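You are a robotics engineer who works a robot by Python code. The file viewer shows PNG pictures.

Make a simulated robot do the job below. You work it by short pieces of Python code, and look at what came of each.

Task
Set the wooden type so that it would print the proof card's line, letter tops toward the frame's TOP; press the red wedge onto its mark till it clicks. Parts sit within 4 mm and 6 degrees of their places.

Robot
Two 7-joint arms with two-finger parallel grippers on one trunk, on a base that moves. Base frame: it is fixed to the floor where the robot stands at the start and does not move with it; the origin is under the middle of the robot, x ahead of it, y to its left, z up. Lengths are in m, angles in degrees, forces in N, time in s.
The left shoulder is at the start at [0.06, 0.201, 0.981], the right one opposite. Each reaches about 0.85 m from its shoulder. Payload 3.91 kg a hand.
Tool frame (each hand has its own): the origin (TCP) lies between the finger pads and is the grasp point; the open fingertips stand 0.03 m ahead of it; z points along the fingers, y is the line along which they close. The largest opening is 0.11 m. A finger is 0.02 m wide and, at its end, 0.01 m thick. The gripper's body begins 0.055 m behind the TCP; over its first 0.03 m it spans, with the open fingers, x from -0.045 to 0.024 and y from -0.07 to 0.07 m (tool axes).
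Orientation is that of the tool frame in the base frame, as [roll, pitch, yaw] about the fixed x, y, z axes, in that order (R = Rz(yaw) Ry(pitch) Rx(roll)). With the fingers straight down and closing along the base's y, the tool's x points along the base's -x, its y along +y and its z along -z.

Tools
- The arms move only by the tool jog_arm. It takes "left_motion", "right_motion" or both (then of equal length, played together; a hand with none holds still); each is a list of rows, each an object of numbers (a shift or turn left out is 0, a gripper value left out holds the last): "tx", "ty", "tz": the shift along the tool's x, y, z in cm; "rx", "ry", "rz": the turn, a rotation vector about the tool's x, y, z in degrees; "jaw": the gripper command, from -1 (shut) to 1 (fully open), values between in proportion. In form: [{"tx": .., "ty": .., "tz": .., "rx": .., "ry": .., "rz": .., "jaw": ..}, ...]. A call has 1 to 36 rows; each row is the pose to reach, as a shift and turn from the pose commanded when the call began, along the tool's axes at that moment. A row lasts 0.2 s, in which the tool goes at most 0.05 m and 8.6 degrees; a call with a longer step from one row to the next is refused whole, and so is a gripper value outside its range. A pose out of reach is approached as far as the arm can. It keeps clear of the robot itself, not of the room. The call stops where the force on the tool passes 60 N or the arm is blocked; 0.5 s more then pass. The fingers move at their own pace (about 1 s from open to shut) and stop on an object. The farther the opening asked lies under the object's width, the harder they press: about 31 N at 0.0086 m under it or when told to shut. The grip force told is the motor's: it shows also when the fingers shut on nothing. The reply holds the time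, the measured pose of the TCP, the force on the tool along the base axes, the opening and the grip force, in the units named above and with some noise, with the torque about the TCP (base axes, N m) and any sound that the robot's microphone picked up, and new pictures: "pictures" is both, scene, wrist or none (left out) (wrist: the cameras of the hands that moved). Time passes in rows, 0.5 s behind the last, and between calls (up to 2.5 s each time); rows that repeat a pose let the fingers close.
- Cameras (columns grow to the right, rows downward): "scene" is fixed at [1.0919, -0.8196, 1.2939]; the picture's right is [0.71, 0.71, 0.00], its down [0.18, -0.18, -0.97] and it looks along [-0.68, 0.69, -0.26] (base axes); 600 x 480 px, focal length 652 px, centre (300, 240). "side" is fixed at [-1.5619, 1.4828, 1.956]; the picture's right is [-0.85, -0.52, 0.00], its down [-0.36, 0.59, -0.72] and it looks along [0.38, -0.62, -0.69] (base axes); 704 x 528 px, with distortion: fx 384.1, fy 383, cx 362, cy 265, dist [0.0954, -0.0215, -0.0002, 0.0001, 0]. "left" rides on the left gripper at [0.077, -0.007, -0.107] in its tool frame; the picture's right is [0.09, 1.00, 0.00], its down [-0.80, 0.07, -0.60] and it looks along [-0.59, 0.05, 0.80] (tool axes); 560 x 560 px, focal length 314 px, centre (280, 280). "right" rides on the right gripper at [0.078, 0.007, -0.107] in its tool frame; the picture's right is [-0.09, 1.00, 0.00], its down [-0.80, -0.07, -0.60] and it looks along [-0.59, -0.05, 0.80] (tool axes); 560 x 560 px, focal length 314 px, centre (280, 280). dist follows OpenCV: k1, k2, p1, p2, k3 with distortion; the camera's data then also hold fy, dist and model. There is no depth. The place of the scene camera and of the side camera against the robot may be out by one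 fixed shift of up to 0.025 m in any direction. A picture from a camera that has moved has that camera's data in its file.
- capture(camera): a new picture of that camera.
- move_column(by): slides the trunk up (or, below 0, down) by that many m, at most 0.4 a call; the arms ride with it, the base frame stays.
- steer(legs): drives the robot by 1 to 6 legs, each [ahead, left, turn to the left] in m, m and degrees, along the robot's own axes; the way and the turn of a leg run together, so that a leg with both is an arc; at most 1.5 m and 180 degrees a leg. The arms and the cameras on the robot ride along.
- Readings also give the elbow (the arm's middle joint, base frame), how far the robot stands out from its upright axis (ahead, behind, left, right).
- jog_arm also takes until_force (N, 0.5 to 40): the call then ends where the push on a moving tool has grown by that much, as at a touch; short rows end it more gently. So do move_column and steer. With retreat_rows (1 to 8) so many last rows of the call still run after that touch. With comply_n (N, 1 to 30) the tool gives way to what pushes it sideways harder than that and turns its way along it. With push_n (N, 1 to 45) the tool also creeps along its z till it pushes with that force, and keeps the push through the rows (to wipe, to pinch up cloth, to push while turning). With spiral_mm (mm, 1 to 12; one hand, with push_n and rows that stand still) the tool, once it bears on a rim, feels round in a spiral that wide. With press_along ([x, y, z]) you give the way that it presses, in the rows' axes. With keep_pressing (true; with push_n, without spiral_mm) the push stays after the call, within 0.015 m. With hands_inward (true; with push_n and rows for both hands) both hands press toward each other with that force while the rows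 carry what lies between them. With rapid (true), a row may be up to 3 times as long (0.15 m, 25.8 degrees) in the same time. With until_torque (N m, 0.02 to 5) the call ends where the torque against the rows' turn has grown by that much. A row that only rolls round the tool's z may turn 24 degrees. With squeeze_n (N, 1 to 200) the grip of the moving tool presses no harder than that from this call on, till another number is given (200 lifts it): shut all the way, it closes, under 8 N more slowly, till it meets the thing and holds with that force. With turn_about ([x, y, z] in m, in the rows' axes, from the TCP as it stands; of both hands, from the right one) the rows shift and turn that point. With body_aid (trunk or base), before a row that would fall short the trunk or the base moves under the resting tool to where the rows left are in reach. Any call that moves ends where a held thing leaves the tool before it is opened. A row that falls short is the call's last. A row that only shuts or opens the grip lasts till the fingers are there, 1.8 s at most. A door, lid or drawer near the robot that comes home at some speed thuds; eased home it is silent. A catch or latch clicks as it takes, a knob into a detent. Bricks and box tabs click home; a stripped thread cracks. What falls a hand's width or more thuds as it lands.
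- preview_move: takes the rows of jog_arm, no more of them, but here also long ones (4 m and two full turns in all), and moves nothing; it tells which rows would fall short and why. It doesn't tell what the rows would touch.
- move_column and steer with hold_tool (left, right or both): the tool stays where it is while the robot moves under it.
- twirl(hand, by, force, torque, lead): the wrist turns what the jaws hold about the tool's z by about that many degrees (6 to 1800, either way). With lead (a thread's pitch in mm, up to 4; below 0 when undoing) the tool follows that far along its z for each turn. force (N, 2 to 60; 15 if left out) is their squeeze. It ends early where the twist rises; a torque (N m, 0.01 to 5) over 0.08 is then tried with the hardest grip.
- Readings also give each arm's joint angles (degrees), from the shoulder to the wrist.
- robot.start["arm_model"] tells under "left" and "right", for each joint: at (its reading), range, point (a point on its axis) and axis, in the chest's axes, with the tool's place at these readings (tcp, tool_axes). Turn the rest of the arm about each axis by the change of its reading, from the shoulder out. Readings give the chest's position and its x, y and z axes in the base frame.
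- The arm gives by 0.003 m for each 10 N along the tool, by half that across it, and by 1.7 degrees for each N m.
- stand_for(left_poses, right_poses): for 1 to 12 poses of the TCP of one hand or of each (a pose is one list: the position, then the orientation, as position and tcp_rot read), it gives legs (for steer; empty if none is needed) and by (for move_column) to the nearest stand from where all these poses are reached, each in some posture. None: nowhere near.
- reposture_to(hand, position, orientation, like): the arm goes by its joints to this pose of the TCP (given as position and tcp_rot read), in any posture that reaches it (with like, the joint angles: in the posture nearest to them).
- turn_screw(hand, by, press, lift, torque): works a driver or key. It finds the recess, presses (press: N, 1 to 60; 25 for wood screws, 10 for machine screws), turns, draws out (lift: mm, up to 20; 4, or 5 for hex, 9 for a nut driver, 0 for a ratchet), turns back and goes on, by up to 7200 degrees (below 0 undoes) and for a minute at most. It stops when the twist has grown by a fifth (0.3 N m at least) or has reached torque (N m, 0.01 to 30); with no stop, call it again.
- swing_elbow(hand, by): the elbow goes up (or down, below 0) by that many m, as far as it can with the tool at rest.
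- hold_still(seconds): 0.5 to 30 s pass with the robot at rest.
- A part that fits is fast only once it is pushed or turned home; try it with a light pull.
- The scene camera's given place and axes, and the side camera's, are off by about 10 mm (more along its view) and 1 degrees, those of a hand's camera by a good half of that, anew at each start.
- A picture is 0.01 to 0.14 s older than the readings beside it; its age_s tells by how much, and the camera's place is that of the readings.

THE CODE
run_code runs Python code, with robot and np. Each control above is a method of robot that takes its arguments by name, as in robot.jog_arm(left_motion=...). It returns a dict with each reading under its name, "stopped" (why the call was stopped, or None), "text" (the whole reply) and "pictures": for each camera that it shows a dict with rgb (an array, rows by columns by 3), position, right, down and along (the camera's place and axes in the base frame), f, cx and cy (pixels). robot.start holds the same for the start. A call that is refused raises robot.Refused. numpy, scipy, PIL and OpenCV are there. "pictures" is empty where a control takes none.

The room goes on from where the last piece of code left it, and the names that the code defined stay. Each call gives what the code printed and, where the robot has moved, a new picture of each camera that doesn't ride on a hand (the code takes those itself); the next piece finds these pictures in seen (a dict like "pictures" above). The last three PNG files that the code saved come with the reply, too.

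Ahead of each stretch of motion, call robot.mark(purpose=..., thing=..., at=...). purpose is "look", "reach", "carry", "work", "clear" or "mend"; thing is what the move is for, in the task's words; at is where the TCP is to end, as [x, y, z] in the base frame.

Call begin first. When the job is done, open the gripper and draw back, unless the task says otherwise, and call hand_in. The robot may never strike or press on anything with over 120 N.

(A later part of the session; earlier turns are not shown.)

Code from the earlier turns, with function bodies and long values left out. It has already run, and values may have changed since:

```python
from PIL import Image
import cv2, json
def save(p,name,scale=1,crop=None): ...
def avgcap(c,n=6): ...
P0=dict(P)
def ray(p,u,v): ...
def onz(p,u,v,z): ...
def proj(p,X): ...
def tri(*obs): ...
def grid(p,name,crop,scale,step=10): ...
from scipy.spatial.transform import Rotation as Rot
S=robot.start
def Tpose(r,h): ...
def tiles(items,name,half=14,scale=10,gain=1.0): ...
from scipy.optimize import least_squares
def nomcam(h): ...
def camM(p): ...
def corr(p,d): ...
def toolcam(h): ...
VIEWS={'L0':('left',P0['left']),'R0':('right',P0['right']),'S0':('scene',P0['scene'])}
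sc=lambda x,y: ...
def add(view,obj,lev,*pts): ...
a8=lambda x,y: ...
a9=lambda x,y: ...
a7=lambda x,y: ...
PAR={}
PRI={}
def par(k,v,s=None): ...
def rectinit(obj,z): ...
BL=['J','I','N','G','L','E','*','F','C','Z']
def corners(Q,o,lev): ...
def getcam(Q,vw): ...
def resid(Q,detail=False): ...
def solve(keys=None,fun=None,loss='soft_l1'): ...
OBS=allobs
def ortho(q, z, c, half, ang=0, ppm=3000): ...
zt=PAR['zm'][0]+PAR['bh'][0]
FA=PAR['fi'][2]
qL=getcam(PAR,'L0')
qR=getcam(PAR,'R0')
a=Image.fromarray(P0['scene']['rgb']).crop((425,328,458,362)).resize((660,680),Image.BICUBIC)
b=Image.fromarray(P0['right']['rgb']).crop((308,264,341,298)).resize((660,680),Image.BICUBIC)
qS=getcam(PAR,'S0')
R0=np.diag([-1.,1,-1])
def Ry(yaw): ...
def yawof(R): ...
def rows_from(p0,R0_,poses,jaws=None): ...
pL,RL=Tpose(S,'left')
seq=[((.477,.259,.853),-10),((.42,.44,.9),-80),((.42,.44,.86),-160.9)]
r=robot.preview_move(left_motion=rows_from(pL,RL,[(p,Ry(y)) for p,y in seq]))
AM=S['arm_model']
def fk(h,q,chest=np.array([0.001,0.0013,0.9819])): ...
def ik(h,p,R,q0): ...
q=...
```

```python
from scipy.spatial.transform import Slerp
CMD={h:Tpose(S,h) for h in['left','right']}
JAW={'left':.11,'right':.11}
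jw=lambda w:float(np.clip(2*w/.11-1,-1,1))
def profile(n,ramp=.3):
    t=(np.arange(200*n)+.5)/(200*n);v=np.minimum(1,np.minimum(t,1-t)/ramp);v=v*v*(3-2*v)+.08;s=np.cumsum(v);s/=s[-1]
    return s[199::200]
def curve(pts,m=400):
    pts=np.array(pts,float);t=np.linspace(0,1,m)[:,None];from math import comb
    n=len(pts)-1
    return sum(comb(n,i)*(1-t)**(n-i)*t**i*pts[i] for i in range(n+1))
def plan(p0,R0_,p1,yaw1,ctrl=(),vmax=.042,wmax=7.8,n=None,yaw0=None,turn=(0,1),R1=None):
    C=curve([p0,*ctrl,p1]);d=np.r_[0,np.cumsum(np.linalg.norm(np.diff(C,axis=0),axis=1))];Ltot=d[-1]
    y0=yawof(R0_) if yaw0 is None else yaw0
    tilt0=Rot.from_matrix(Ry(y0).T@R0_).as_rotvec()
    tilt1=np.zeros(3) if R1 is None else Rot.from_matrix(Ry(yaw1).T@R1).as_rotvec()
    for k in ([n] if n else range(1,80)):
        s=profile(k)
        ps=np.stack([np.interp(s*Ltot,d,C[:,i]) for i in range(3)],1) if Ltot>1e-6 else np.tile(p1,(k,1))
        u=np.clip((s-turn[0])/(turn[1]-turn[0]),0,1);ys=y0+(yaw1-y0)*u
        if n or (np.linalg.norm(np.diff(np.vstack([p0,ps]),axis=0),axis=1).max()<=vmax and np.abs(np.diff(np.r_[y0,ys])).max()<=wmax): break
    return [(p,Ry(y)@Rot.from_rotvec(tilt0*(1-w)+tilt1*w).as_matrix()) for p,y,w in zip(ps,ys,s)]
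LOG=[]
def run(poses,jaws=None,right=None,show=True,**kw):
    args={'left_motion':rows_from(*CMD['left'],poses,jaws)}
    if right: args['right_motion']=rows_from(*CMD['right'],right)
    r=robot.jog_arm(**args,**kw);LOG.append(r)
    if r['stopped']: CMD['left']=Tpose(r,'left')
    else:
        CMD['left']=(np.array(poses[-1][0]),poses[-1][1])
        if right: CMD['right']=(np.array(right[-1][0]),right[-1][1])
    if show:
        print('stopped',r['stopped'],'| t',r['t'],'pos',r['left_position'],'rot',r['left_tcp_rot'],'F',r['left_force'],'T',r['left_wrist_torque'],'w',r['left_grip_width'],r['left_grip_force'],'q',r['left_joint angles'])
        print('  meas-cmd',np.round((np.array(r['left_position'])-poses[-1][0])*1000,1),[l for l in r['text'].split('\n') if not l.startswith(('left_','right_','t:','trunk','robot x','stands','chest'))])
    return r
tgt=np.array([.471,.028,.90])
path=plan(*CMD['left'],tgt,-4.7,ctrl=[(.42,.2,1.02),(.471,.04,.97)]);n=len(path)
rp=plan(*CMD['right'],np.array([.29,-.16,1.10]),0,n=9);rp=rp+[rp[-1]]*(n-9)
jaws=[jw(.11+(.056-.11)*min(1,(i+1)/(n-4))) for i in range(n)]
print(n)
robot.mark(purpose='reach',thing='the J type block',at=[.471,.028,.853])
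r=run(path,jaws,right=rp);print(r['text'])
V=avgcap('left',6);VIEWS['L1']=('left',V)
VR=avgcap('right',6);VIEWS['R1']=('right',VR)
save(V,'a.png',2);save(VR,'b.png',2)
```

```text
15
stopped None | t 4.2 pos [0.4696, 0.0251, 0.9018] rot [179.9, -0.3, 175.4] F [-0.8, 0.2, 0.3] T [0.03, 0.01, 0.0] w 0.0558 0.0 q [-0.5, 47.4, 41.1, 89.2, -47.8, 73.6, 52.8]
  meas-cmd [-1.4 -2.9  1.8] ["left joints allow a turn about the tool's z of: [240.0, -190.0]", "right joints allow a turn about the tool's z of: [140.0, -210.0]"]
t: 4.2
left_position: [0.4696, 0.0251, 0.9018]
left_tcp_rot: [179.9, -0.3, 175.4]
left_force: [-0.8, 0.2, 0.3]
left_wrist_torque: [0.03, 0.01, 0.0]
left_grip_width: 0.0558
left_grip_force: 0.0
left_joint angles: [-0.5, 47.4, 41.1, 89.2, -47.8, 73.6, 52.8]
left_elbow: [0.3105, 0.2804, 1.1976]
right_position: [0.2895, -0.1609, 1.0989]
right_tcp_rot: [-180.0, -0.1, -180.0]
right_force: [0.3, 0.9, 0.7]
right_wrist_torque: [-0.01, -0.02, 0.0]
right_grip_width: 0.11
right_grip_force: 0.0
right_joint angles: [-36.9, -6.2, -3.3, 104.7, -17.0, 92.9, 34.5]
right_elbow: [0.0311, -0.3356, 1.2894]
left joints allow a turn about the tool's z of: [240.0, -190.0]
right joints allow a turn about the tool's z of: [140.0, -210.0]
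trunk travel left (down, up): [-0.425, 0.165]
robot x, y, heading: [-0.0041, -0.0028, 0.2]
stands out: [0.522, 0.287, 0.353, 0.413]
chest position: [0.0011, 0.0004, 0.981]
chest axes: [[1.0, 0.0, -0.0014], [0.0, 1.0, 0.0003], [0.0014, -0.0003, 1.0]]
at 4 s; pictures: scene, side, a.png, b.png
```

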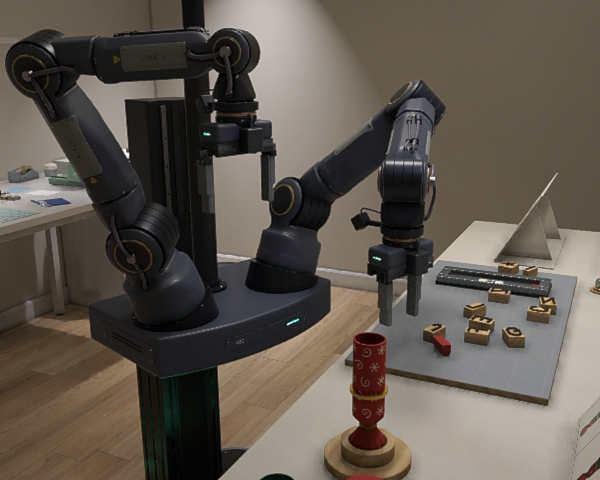

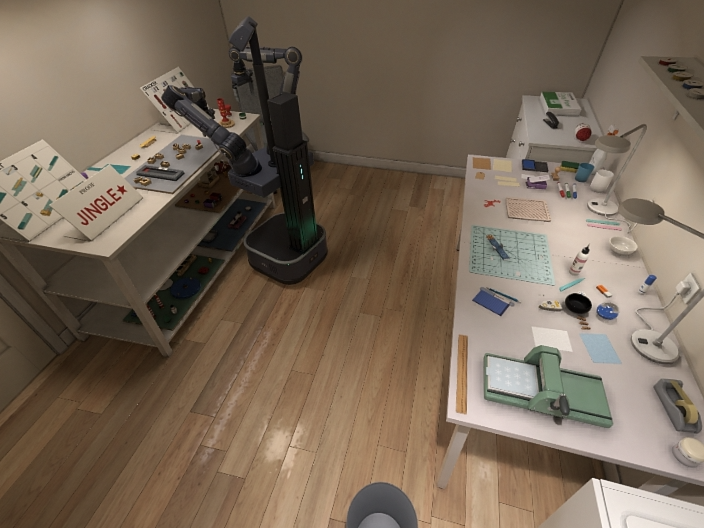

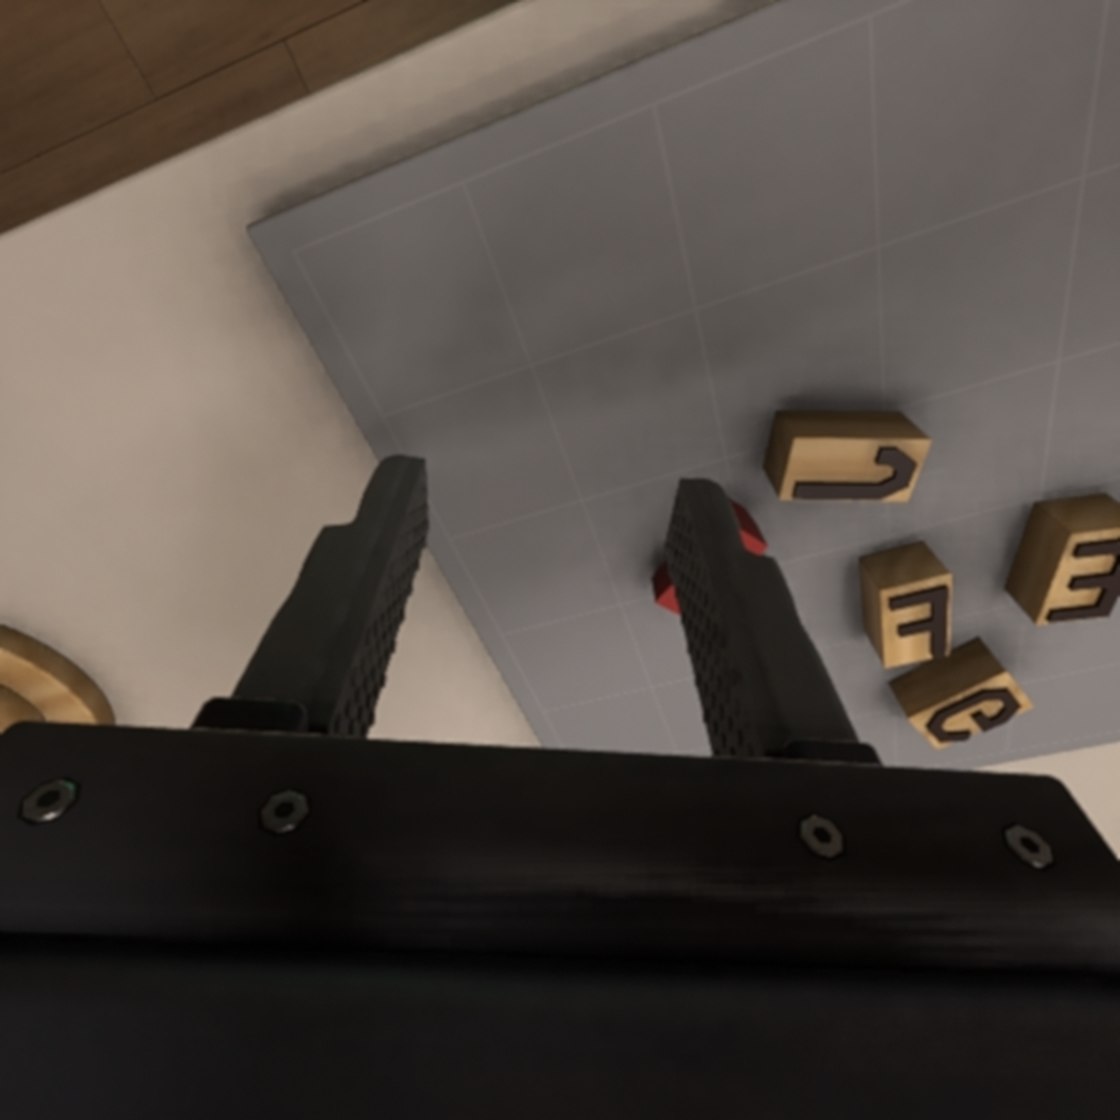

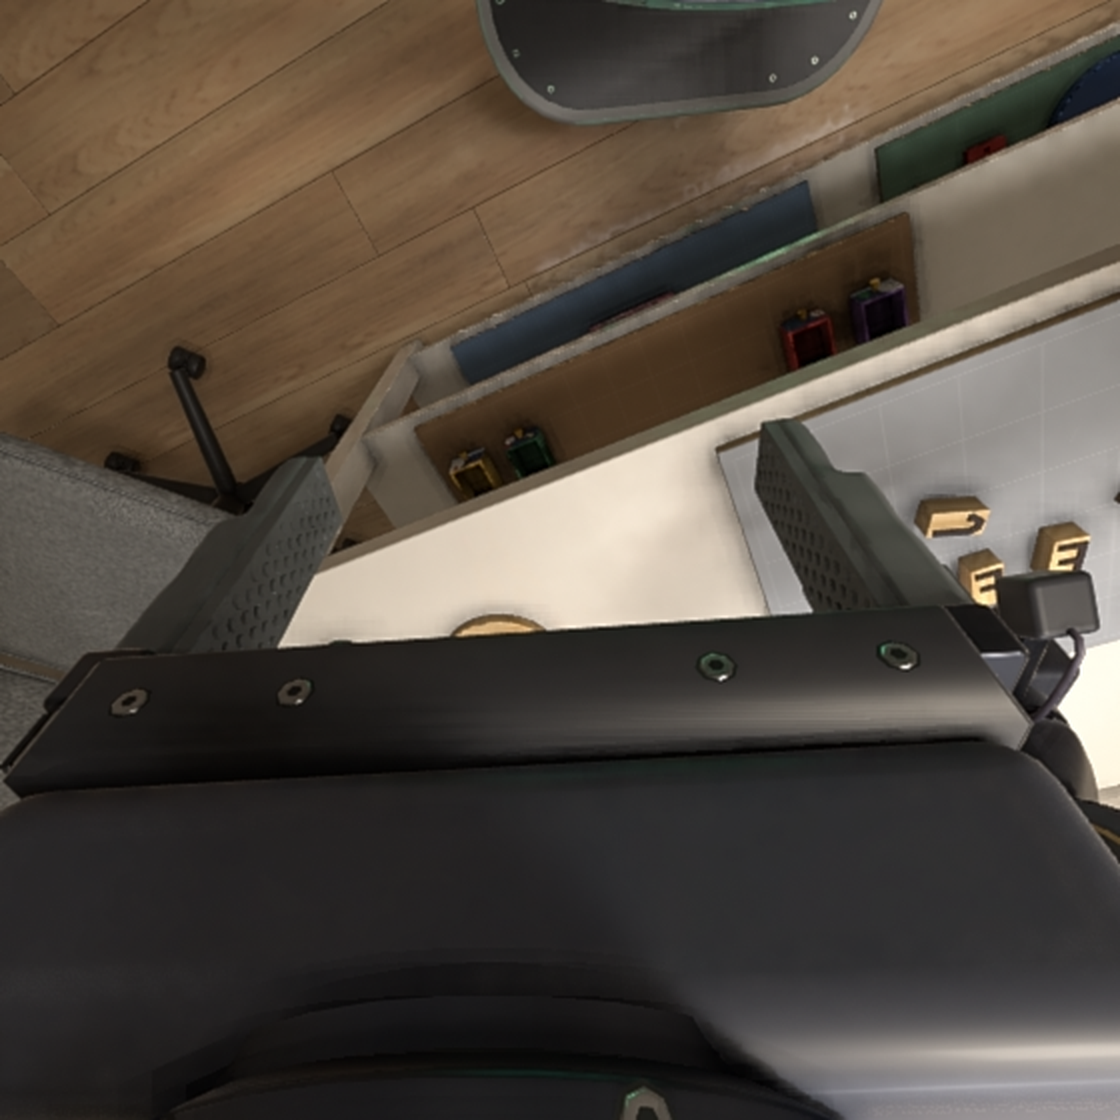

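```python
def overlay(vw,objs,name,crop,scale,Q=None,gain=1.):
    Q=Q or PAR;q=getcam(Q,vw)
    rgb=np.clip(q['rgb']*float(gain),0,255).astype(np.uint8)
    im=Image.fromarray(rgb).crop(crop);a=np.array(im.resize((im.width*scale,im.height*scale),Image.BICUBIC))
    f=lambda X:((proj(q,X)-crop[:2]+.5)*scale)
    for o in objs:
        for lev,col in(('t',(0,255,0)),('b',(0,160,255))):
            for pt in f(corners(Q,o,lev)): cv2.drawMarker(a,(int(round(pt[0])),int(round(pt[1]))),col,cv2.MARKER_CROSS,7,1)
    step=10
    for u in range((crop[0]//step+1)*step,crop[2],step):
        x=int((u-crop[0]+.5)*scale); cv2.line(a,(x,0),(x,8),(0,255,255),1)
        if scale>3 or u%20==0: cv2.putText(a,str(u),(x-12,20),0,.4,(0,255,255),1)
    for v in range((crop[1]//step+1)*step,crop[3],step):
        y=int((v-crop[1]+.5)*scale); cv2.line(a,(0,y),(8,y),(0,255,255),1); cv2.putText(a,str(v),(10,y+4),0,.4,(0,255,255),1)
    Image.fromarray(a).save(name)
overlay('L1',BL+['mat'],'a.png',(370,190,560,385),7,gain=1.4)
VIEWS['S1']=('scene',avgcap('scene',6))
overlay('S1',BL+['mat','fo'],'b.png',(340,250,590,410),6)
print(proj(getcam(PAR,'L1'),corners(PAR,'mat','t')))
tiles([(V,124,114),(V,212,229),(V,340,239),(VR,358,225)],'c.png',gain=1.5)
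for _ in range(3):
    r=robot.capture(camera='left');print({k:v for k,v in r.items() if k in('t','left_position','left_tcp_rot')},r['pictures']['left']['position'])
```

```text
[[ 3545.2034 -1356.1255]
 [ 1116.1286   268.0449]
 [  298.2918   419.8392]
 [  122.36     111.0442]]
{} [0.3925 0.025  1.0087]
{} [0.3925 0.025  1.0087]
{} [0.3925 0.025  1.0087]
at 4 s; pictures: a.png, b.png, c.png
```

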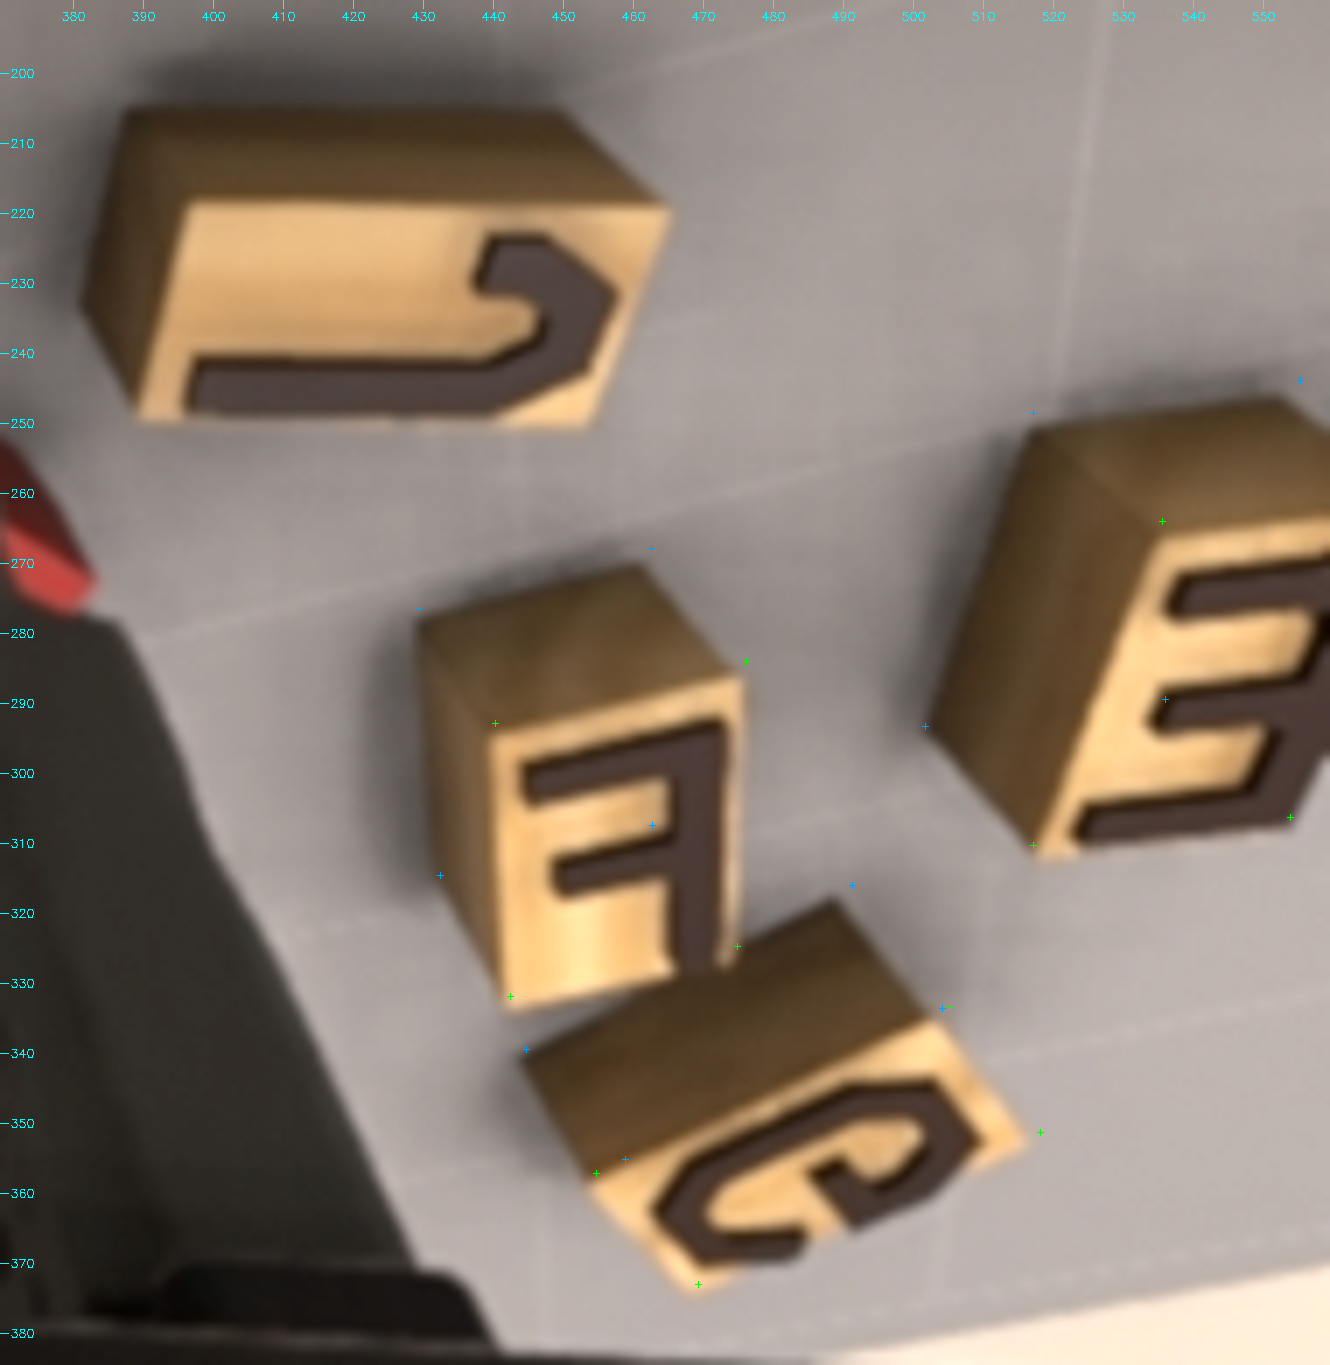

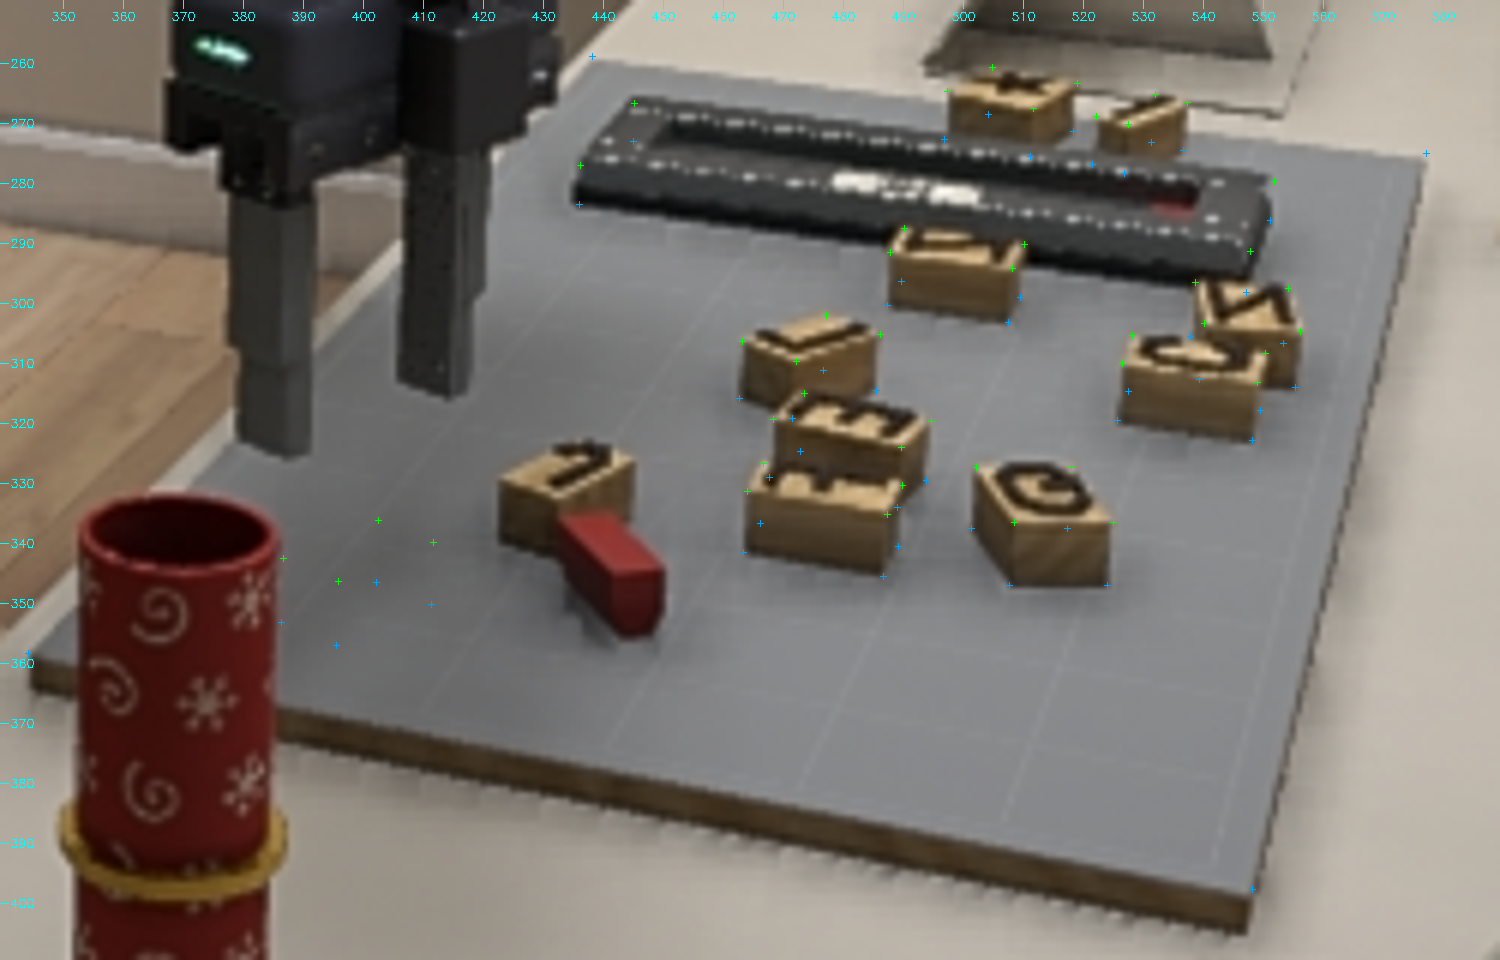

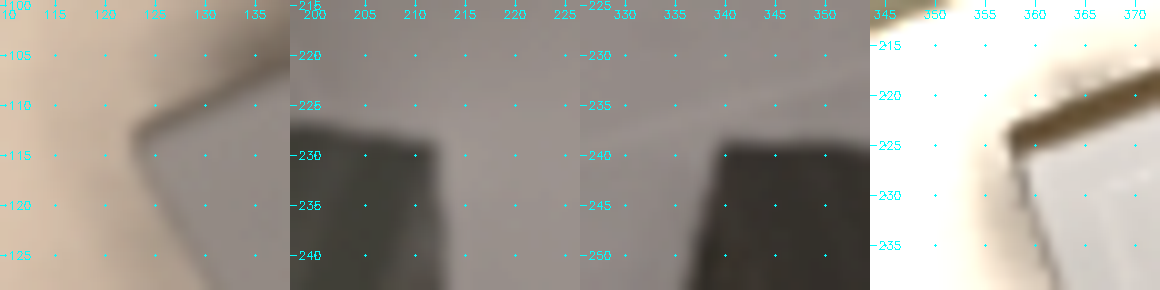

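```python
def rename(o,new):
    global OBS
    OBS=[(vw,new if ob==o else ob,l,u,v) for vw,ob,l,u,v in OBS];PAR[new]=PAR[o].copy();BL.append(new)
rename('J','J0')
def mk(x0,y0,s): return lambda x,y:(x0+x/s-.5,y0+y/s-.5)
g=mk(370,190,7)
add('L1','J','t',g(189,201),g(673,206),g(594,429),g(135,422));add('L1','J','b',g(125,106),g(562,110),g(78,308))
add('L1','F','t',g(491,738),g(745,674),g(505,1012));add('L1','F','b',g(415,621),g(640,563))
add('L1','G','t',g(587,1186),g(934,1018),g(1029,1145),g(693,1298));add('L1','G','b',g(519,1057),g(834,897))
add('L1','E','t',g(1157,540),g(1034,863));add('L1','E','b',g(1029,431),g(1280,395),g(927,733))
add('L1','mat','t',(122.5,114.3));add('R1','mat','t',(357.8,226.3))
add('S1','J','t',sc(499,480),sc(636,458));add('S1','J','b',sc(499,543))
c=np.mean([onz(getcam(PAR,'L1'),u,v,.83) for vw,o,l,u,v in OBS if vw=='L1' and o=='J' and l=='t'],0);PAR['J'][:2]=c[:2]
def vpar(vw): par('v'+vw,np.zeros(6),[.0004]*3+[.0015]*3)
for vw in['L0','R0','L1','R1']: vpar(vw)
c,sd=solve();print(c)
for k in PAR:print(k,PAR[k],sd[k])
print([d for d in resid(PAR,True) if np.abs(d[-1]).max()>1.2])
print(proj(corr(toolcam('left'),PAR['left']),np.array([[PAR['tip'][0],s*.0279,PAR['tip'][2]] for s in(-1,1)])))
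# wedge
g=lambda x,y:(308+(x-660)/20-.5,264+y/20-.5);h=lambda x,y:(425+x/20-.5,328+y/20-.5)
qR=getcam(PAR,'R0');qS=getcam(PAR,'S0')
for a,b in[(g(1055,220),h(165,165)),(g(1232,300),h(335,145)),(g(950,668),h(522,330)),(g(780,588),h(340,358))]:
    print(tri((qR,*a),(qS,*b)))
```

```text
76.28333446230498
left [ 0.0023 -0.0066  0.01   -0.005  -0.0005  0.0027  0.0011] [0.0002 0.0007 0.0015 0.0024 0.0015 0.0012 0.0023]
right [ 0.0045  0.0046 -0.0057  0.0069  0.0023 -0.0016 -0.0006] [0.0004 0.0007 0.0017 0.0024 0.002  0.0014 0.0023]
scene [ 0.0003  0.0025  0.02   -0.0072 -0.0077  0.0134 -0.0002] [0.0029 0.0029 0.0051 0.0021 0.0024 0.0025 0.003 ]
tip [0.0095 0.0551 0.0299] [0.0001 0.0005 0.001 ]
scr [ 0.0232  0.0248  0.0452 -0.0629] [0.001  0.0005 0.0009 0.0014]
zm [0.8102] [0.0017]
bh [0.0196] [0.0002]
bl [0.0399] [0.0002]
fh [0.015] [0.01]
J [0.4828 0.1155 1.5647 0.0208] [0.0009 0.0005 0.0074 0.0003]
I [0.4442 0.5551 1.4749 0.0135] [0.0013 0.0012 0.0196 0.0008]
N [0.5664 0.3808 2.0915 0.0289] [0.0013 0.0009 0.0144 0.0009]
G [0.5925 0.1937 2.3355 0.0282] [0.0012 0.0007 0.0091 0.0005]
L [0.4784 0.2594 1.3938 0.0218] [0.0011 0.0006 0.0146 0.0007]
E [0.5234 0.2067 0.1652 0.0236] [0.001  0.0006 0.0085 0.0004]
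* [0.3952 0.5475 1.6429 0.0343] [0.0012 0.0011 0.0132 0.0007]
F [0.5443 0.1552 0.3352 0.0229] [0.001  0.0006 0.0085 0.0003]
C [0.5751 0.3248 0.3433 0.0269] [0.0013 0.0008 0.0191 0.0009]
Z [0.4704 0.3678 0.3377 0.0262] [0.0011 0.0008 0.0107 0.0005]
mat [0.4715 0.2886 1.9049 0.3194 0.6177] [0.0011 0.0007 0.0017 0.0012 0.0014]
fo [0.4162 0.4435 0.3337 0.0815 0.2319] [0.0047 0.0029 0.004  0.0021 0.0056]
fi [0.4158 0.4435 0.3341 0.0403 0.191 ] [0.0047 0.0029 0.0048 0.0013 0.0046]
J0 [0.4722 0.0275 1.4874 0.0205] [0.001  0.0006 0.0119 0.0005]
vL0 [ 0.0001  0.0001  0.     -0.0004  0.0001  0.0002] [0.0004 0.0004 0.0004 0.0013 0.0012 0.0012]
vR0 [-0.0001 -0.      0.      0.0002 -0.0004 -0.0005] [0.0004 0.0004 0.0004 0.0012 0.0012 0.0013]
vL1 [-0.0001 -0.0002  0.      0.0008 -0.0001 -0.0002] [0.0004 0.0004 0.0004 0.0014 0.0014 0.0013]
vR1 [ 0.0001  0.0001 -0.     -0.0006  0.0005  0.0002] [0.0004 0.0004 0.0004 0.0014 0.0013 0.0015]
[('R0', 'Z', 'b', array([0.3, 1.6])), ('L0', '*', 'b', array([ 1.6, -0. ])), ('S0', 'G', 'b', array([-0.6,  1.3])), ('S0', '*', 'b', array([-0.6,  1.5])), ('S0', 'L', 'b', array([-0.2,  1.6]))]
[[213.5079 228.5991]
 [338.1695 238.2069]]
(array([0.5016, 0.0824, 0.8305]), [array([0.2, 0.2]), array([-0.2,  0.1])])
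(array([0.51  , 0.0955, 0.8306]), [array([0.2, 0.2]), array([-0.3,  0.1])])
(array([0.5427, 0.0741, 0.8309]), [array([-0., -0.]), array([ 0., -0.])])
(array([0.534 , 0.061 , 0.8301]), [array([-0.2, -0.2]), array([ 0.2, -0.1])])
at 4 s; pictures: none, as the robot has not moved
```

```python
TOOL2=[('left',.0558,-1,212.3,228.7),('left',.0558,1,339.5,238.3)]
PRI['tip']=(np.array([.01,.056,.03]),np.array([.001,.001,.001]))
_resid=resid
def resid(Q,detail=False):
    out=_resid(Q,detail)
    if detail: return out
    ex=[]
    for h,w,sy,u,v in TOOL2:
        X=[Q['tip'][0],sy*(Q['tip'][1]-.055+w/2),Q['tip'][2]]
        ex+=list((proj(corr(toolcam(h),Q[h]),X)-[u,v])/.4)
    return np.r_[out,ex]
c,sd=solve();print(c)
for k in ['left','tip','zm','bh','bl','J']:print(k,PAR[k],sd[k])
def offs(r=None):
    p,R=Tpose(r or LOG[-1],'left');return p-CMD['left'][0],R@CMD['left'][1].T
def look(name,n=4):
    VIEWS[name]=('left',avgcap('left',n));POSE[name]=Tpose(LOG[-1],'left')+(LOG[-1]['left_grip_width'],);vpar(name);return VIEWS[name][1]
POSE={}
dp,dR=offs();print(dp,Rot.from_matrix(dR).as_rotvec(degrees=True))
J=PAR['J'];tgt=np.array([J[0],J[1],.878])-dp
path=plan(*CMD['left'],tgt,np.degrees(J[2])-90,ctrl=[(tgt[0],tgt[1]-.01,.90)],vmax=.03)
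robot.mark(purpose='reach',thing='the J type block',at=[J[0],J[1],.853])
r=run(path,[jw(.052)]*len(path))
V=look('L2');overlay('L2',['J','F','E'],'a.png',(170,150,400,330),6,gain=1.4)
```

```text
76.30187604414095
left [ 0.0023 -0.0064  0.0074 -0.005  -0.0004  0.0027  0.001 ] [0.0002 0.0007 0.0012 0.0023 0.0014 0.0012 0.0022]
tip [0.0097 0.0561 0.03  ] [0.0001 0.0003 0.001 ]
zm [0.8125] [0.0015]
bh [0.0196] [0.0002]
bl [0.0399] [0.0002]
J [0.4814 0.1154 1.5647 0.0208] [0.0008 0.0005 0.0074 0.0003]
[-0.0014 -0.0029  0.0018] [0.124  0.2909 0.0997]
stopped None | t 5.5 pos [0.4775, 0.1199, 0.875] rot [-179.9, 0.0, 179.3] F [-0.3, -0.2, 0.1] T [0.0, 0.0, -0.01] w 0.0517 0.1 q [12.3, 42.4, 39.6, 95.8, -48.8, 67.5, 47.1]
  meas-cmd [-5.3  1.6 -1.2] ["left joints allow a turn about the tool's z of: [230.0, -200.0]"]
at 5 s; pictures: scene, side, a.png
```

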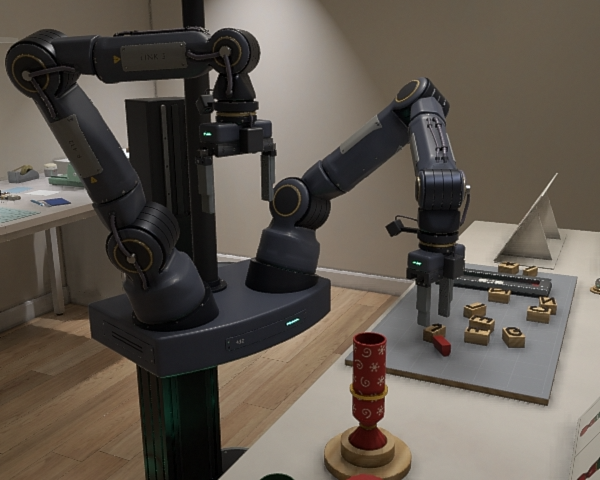

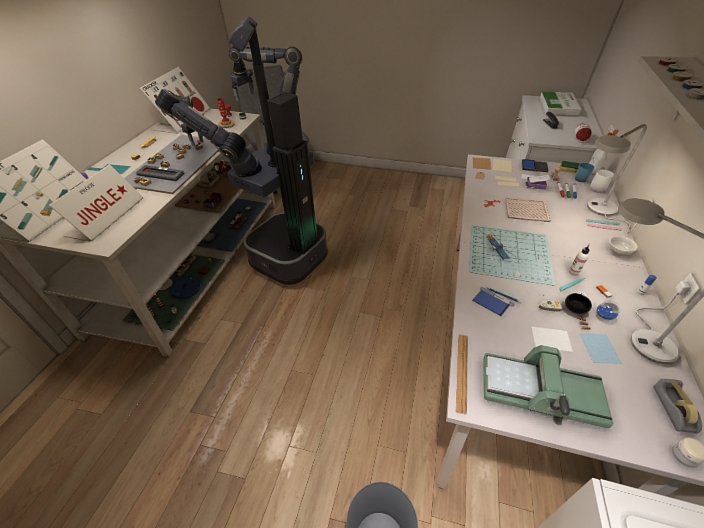

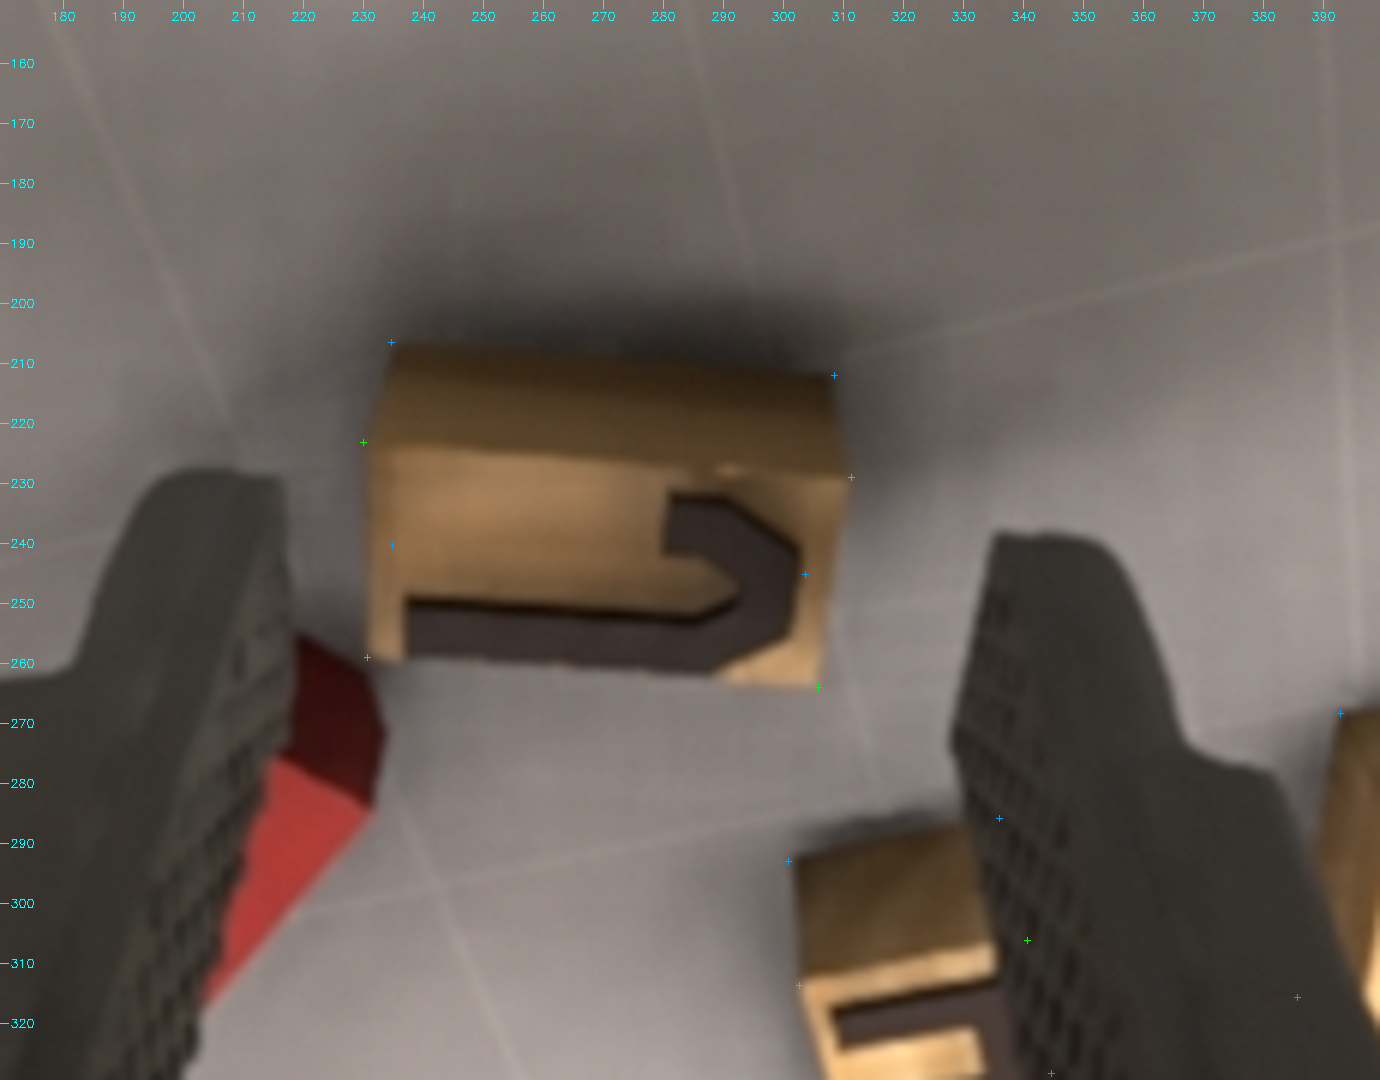

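```python
r=robot.capture(camera='left');print(r['text']);p=r['pictures']['left']
print(p['position'],V['position'],p['along'],V['along'])
def pose_from_cam(p,h='left'):
    pos,M=nomcam(h);R=camM(p)@M.T;return np.array(p['position'])-R@pos,R
for q_ in (V,p):
    a,R=pose_from_cam(q_);print(a,Rot.from_matrix(R).as_euler('xyz',degrees=True))
print(CMD['left'][0],LOG[-1]['text'])
print(np.abs(p['rgb'].astype(float)-V['rgb']).mean())
```

```text
taken
[0.4004 0.1122 0.9808] [0.4004 0.1122 0.9808] [ 0.5935  0.0441 -0.8036] [ 0.5935  0.0441 -0.8036]
[0.478  0.118  0.8741] [-179.958    -0.0041  179.2011]
[0.478  0.118  0.8741] [-179.958    -0.0041  179.2011]
[0.4828 0.1183 0.8762] t: 5.5
left_position: [0.4775, 0.1199, 0.875]
left_tcp_rot: [-179.9, 0.0, 179.3]
left_force: [-0.3, -0.2, 0.1]
left_wrist_torque: [0.0, 0.0, -0.01]
left_grip_width: 0.0517
left_grip_force: 0.1
left_joint angles: [12.3, 42.4, 39.6, 95.8, -48.8, 67.5, 47.1]
left_elbow: [0.2821, 0.3302, 1.1984]
right_position: [0.2897, -0.1607, 1.0989]
right_tcp_rot: [-180.0, -0.1, -180.0]
right_force: [0.5, -0.8, 0.0]
right_wrist_torque: [0.03, 0.01, 0.02]
right_grip_width: 0.11
right_grip_force: 0.2
right_joint angles: [-36.9, -6.2, -3.3, 104.8, -17.0, 92.8, 34.5]
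right_elbow: [0.0311, -0.3356, 1.2894]
left joints allow a turn about the tool's z of: [230.0, -200.0]
trunk travel left (down, up): [-0.425, 0.165]
robot x, y, heading: [-0.0041, -0.0028, 0.2]
stands out: [0.531, 0.287, 0.411, 0.413]
chest position: [0.0012, 0.0006, 0.9815]
chest axes: [[1.0, -0.0001, -0.0015], [0.0001, 1.0, 0.0], [0.0015, 0.0, 1.0]]
2.031296768707483
at 5 s; pictures: none, as the robot has not moved
```

```python
g=mk(170,150,6)
add('L2','J','t',g(366,443),g(851,478),g(818,689),g(367,660));add('L2','J','b',g(394,343),g(832,376))
add('L2','F','t',g(799,983));add('L2','F','b',g(791,859))
c,sd=solve();print(c)
for k in ['left','tip','zm','bh','bl','J']:print(k,PAR[k],sd[k])
for k in['L0','L1','L2']:
    a,R=pose_from_cam(VIEWS[k][1]);print(k,a,Rot.from_matrix(R).as_euler('xyz',degrees=True))
def now():
    p=robot.capture(camera='left')['pictures']['left'];return pose_from_cam(p)
def rel(p1,yaw1,cur=None,R1=None):
    "commanded pose that shifts the hand from its measured pose to (p1,yaw1)"
    p,R=cur or now();pc,Rc=CMD['left'];R1=Ry(yaw1) if R1 is None else R1
    return pc+(np.array(p1)-p),R1@R.T@Rc
def goto(p1,yaw1,ctrl=(),cur=None,yaw0=None,R1=None,**kw):
    cur=cur or now();pt,Rt=rel(p1,yaw1,cur,R1);off=CMD['left'][0]-cur[0]
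    y1=yaw1+(yawof(Rt)-yaw1+180)%360-180
    return plan(*CMD['left'],pt,y1,ctrl=[np.array(c)+off for c in ctrl],R1=Rt,yaw0=yaw0,**kw)
def report(t=None):
    p,R=now();print('now',p,Rot.from_matrix(R).as_euler('xyz',degrees=True).round(2),'yaw',round(yawof(R),2),'-cmd',((p-CMD['left'][0])*1000).round(1),'' if t is None else ('-tgt',((p-t)*1000).round(1)))
    return p,R
J=PAR['J'];ZG=PAR['zm'][0]+.0125+.03
tgt=np.array([J[0],J[1],ZG]);print(tgt)
path=goto(tgt,np.degrees(J[2])-90,ctrl=[(J[0],J[1],.868)],n=5)
r=run(path);report(tgt)
V=look('L3');overlay('L3',['J','F'],'a.png',(170,150,400,330),6,gain=1.4)
```

```text
77.34398996602405
left [ 0.0023 -0.0064  0.0073 -0.005  -0.0005  0.0028  0.0012] [0.0002 0.0007 0.0012 0.0022 0.0014 0.0012 0.0022]
tip [0.0097 0.0561 0.03  ] [0.0001 0.0003 0.001 ]
zm [0.8123] [0.0014]
bh [0.0196] [0.0002]
bl [0.0399] [0.0002]
J [0.4816 0.1155 1.5639 0.0209] [0.0007 0.0003 0.005  0.0002]
L0 [0.2972 0.3314 1.1567] [-179.9109   -0.0949  179.9985]
L1 [0.4697 0.0257 0.9016] [179.9462  -0.3203 175.2261]
L2 [0.478  0.118  0.8741] [-179.958    -0.0041  179.2011]
[0.4816 0.1155 0.8548]
stopped None | t 6.8 pos [0.4834, 0.1145, 0.8574] rot [-180.0, 0.0, 179.8] F [-0.8, 1.1, -0.4] T [0.02, 0.01, 0.0] w 0.0517 0.1 q [11.5, 44.8, 37.9, 95.0, -50.2, 65.9, 48.1]
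  meas-cmd [-3.  -1.3  0.5] ["left joints allow a turn about the tool's z of: [230.0, -200.0]"]
now [0.4846 0.1161 0.8581] [179.96  -0.18 179.75] yaw -0.25 -cmd [-1.8  0.4  1.2] ('-tgt', array([3. , 0.7, 3.3]))
at 7 s; pictures: scene, side, a.png
```

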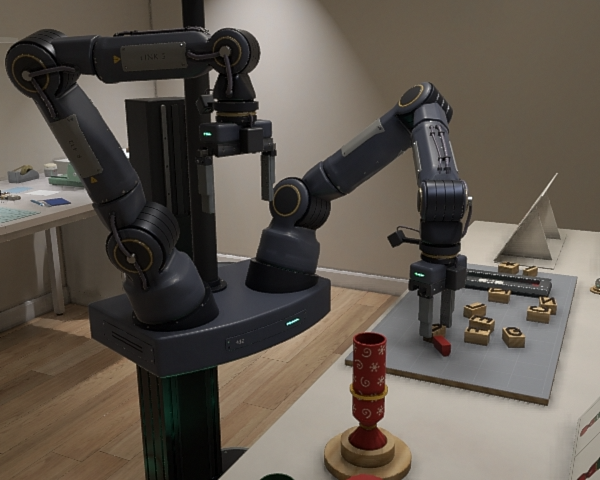

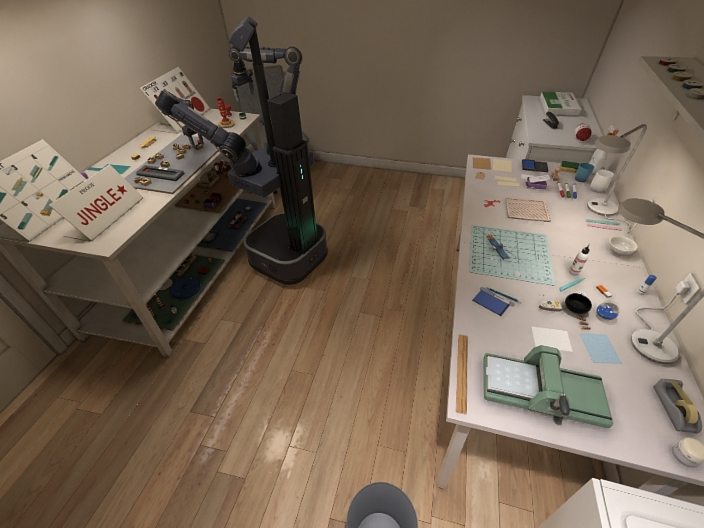

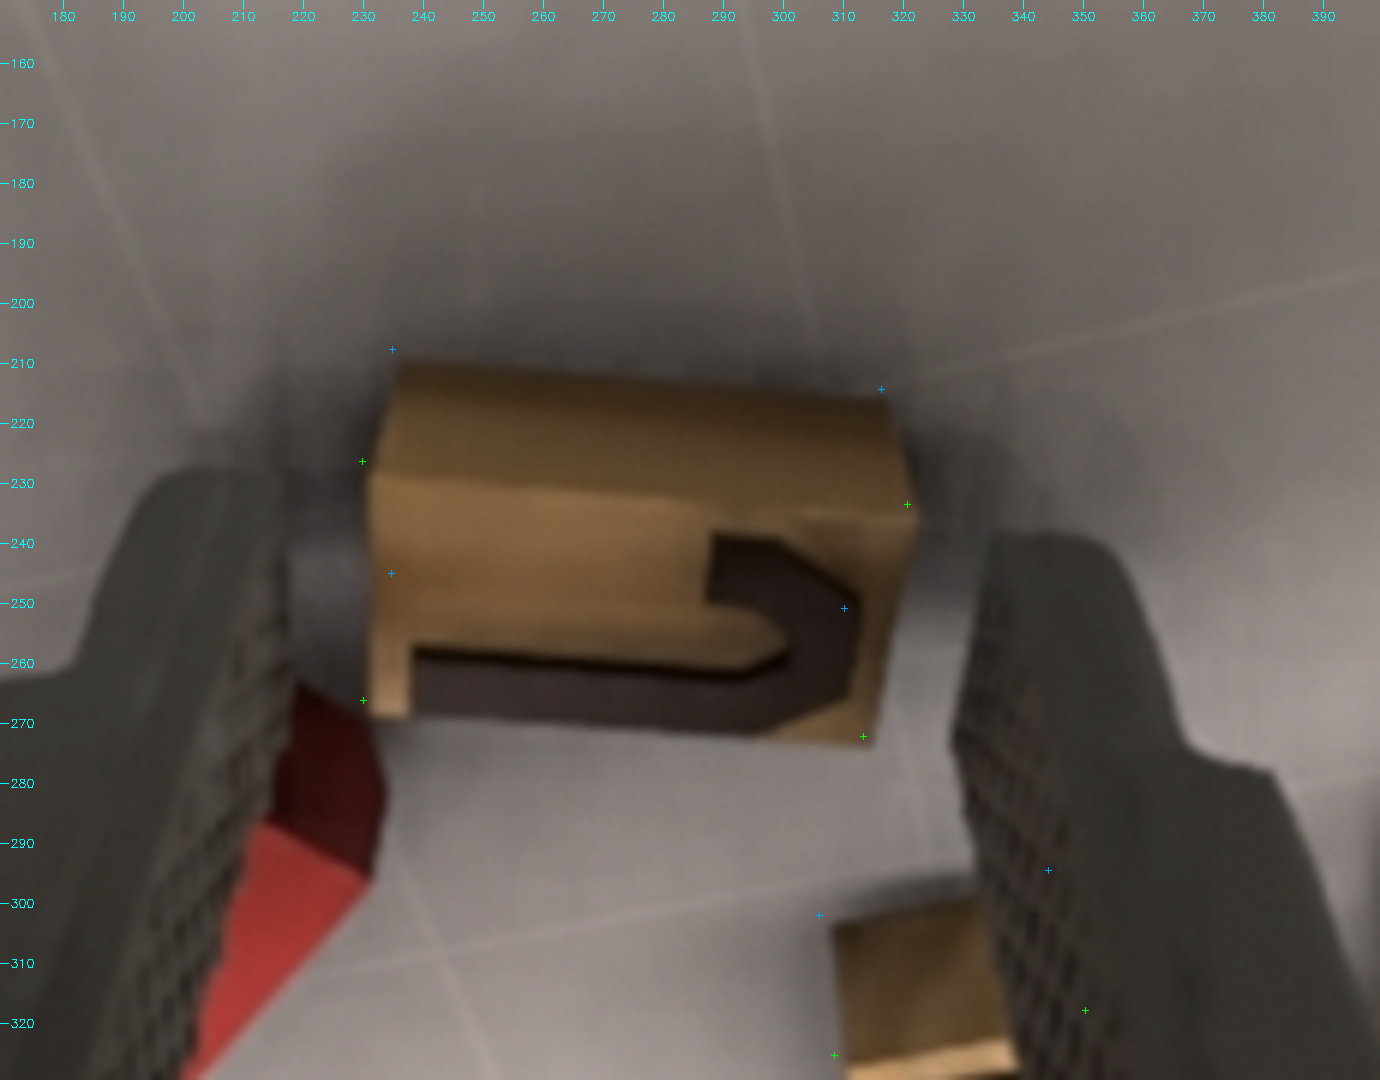

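```python
print(pose_from_cam(V)[0],V['age_s'])
for i in range(3):
    r=robot.capture(camera='left');p=r['pictures']['left'];print(pose_from_cam(p)[0],p['age_s'],np.abs(p['rgb'].astype(float)-V['rgb']).mean(),r.keys())
VIEWS['tmp']=('left',p)
overlay('tmp',['J','F'],'a.png',(170,150,400,330),5,gain=1.4);del VIEWS['tmp']
for r in LOG:
    q=r['left_joint angles'];a,R,_=fk('left',q,np.zeros(3));C=np.array(r['chest axes']).T
    print(C@(a)+np.array(r['chest position'])-np.array(r['left_position']),r['chest position'])
```

```text
[0.4846 0.1161 0.8581] 0.113
[0.4846 0.1161 0.8581] 0.113 4.838183460884354 dict_keys(['stopped', 'text', 'taken', 'pictures'])
[0.4846 0.1161 0.8581] 0.113 4.2783545918367345 dict_keys(['stopped', 'text', 'taken', 'pictures'])
[0.4846 0.1161 0.8581] 0.113 5.1054931972789115 dict_keys(['stopped', 'text', 'taken', 'pictures'])
[-0.0008  0.0006  0.0009] [0.0011, 0.0004, 0.981]
[-0.0002 -0.0016  0.0009] [0.0012, 0.0006, 0.9815]
[0.0003 0.001  0.0012] [0.0012, 0.0006, 0.9815]
at 7 s; pictures: a.png
```

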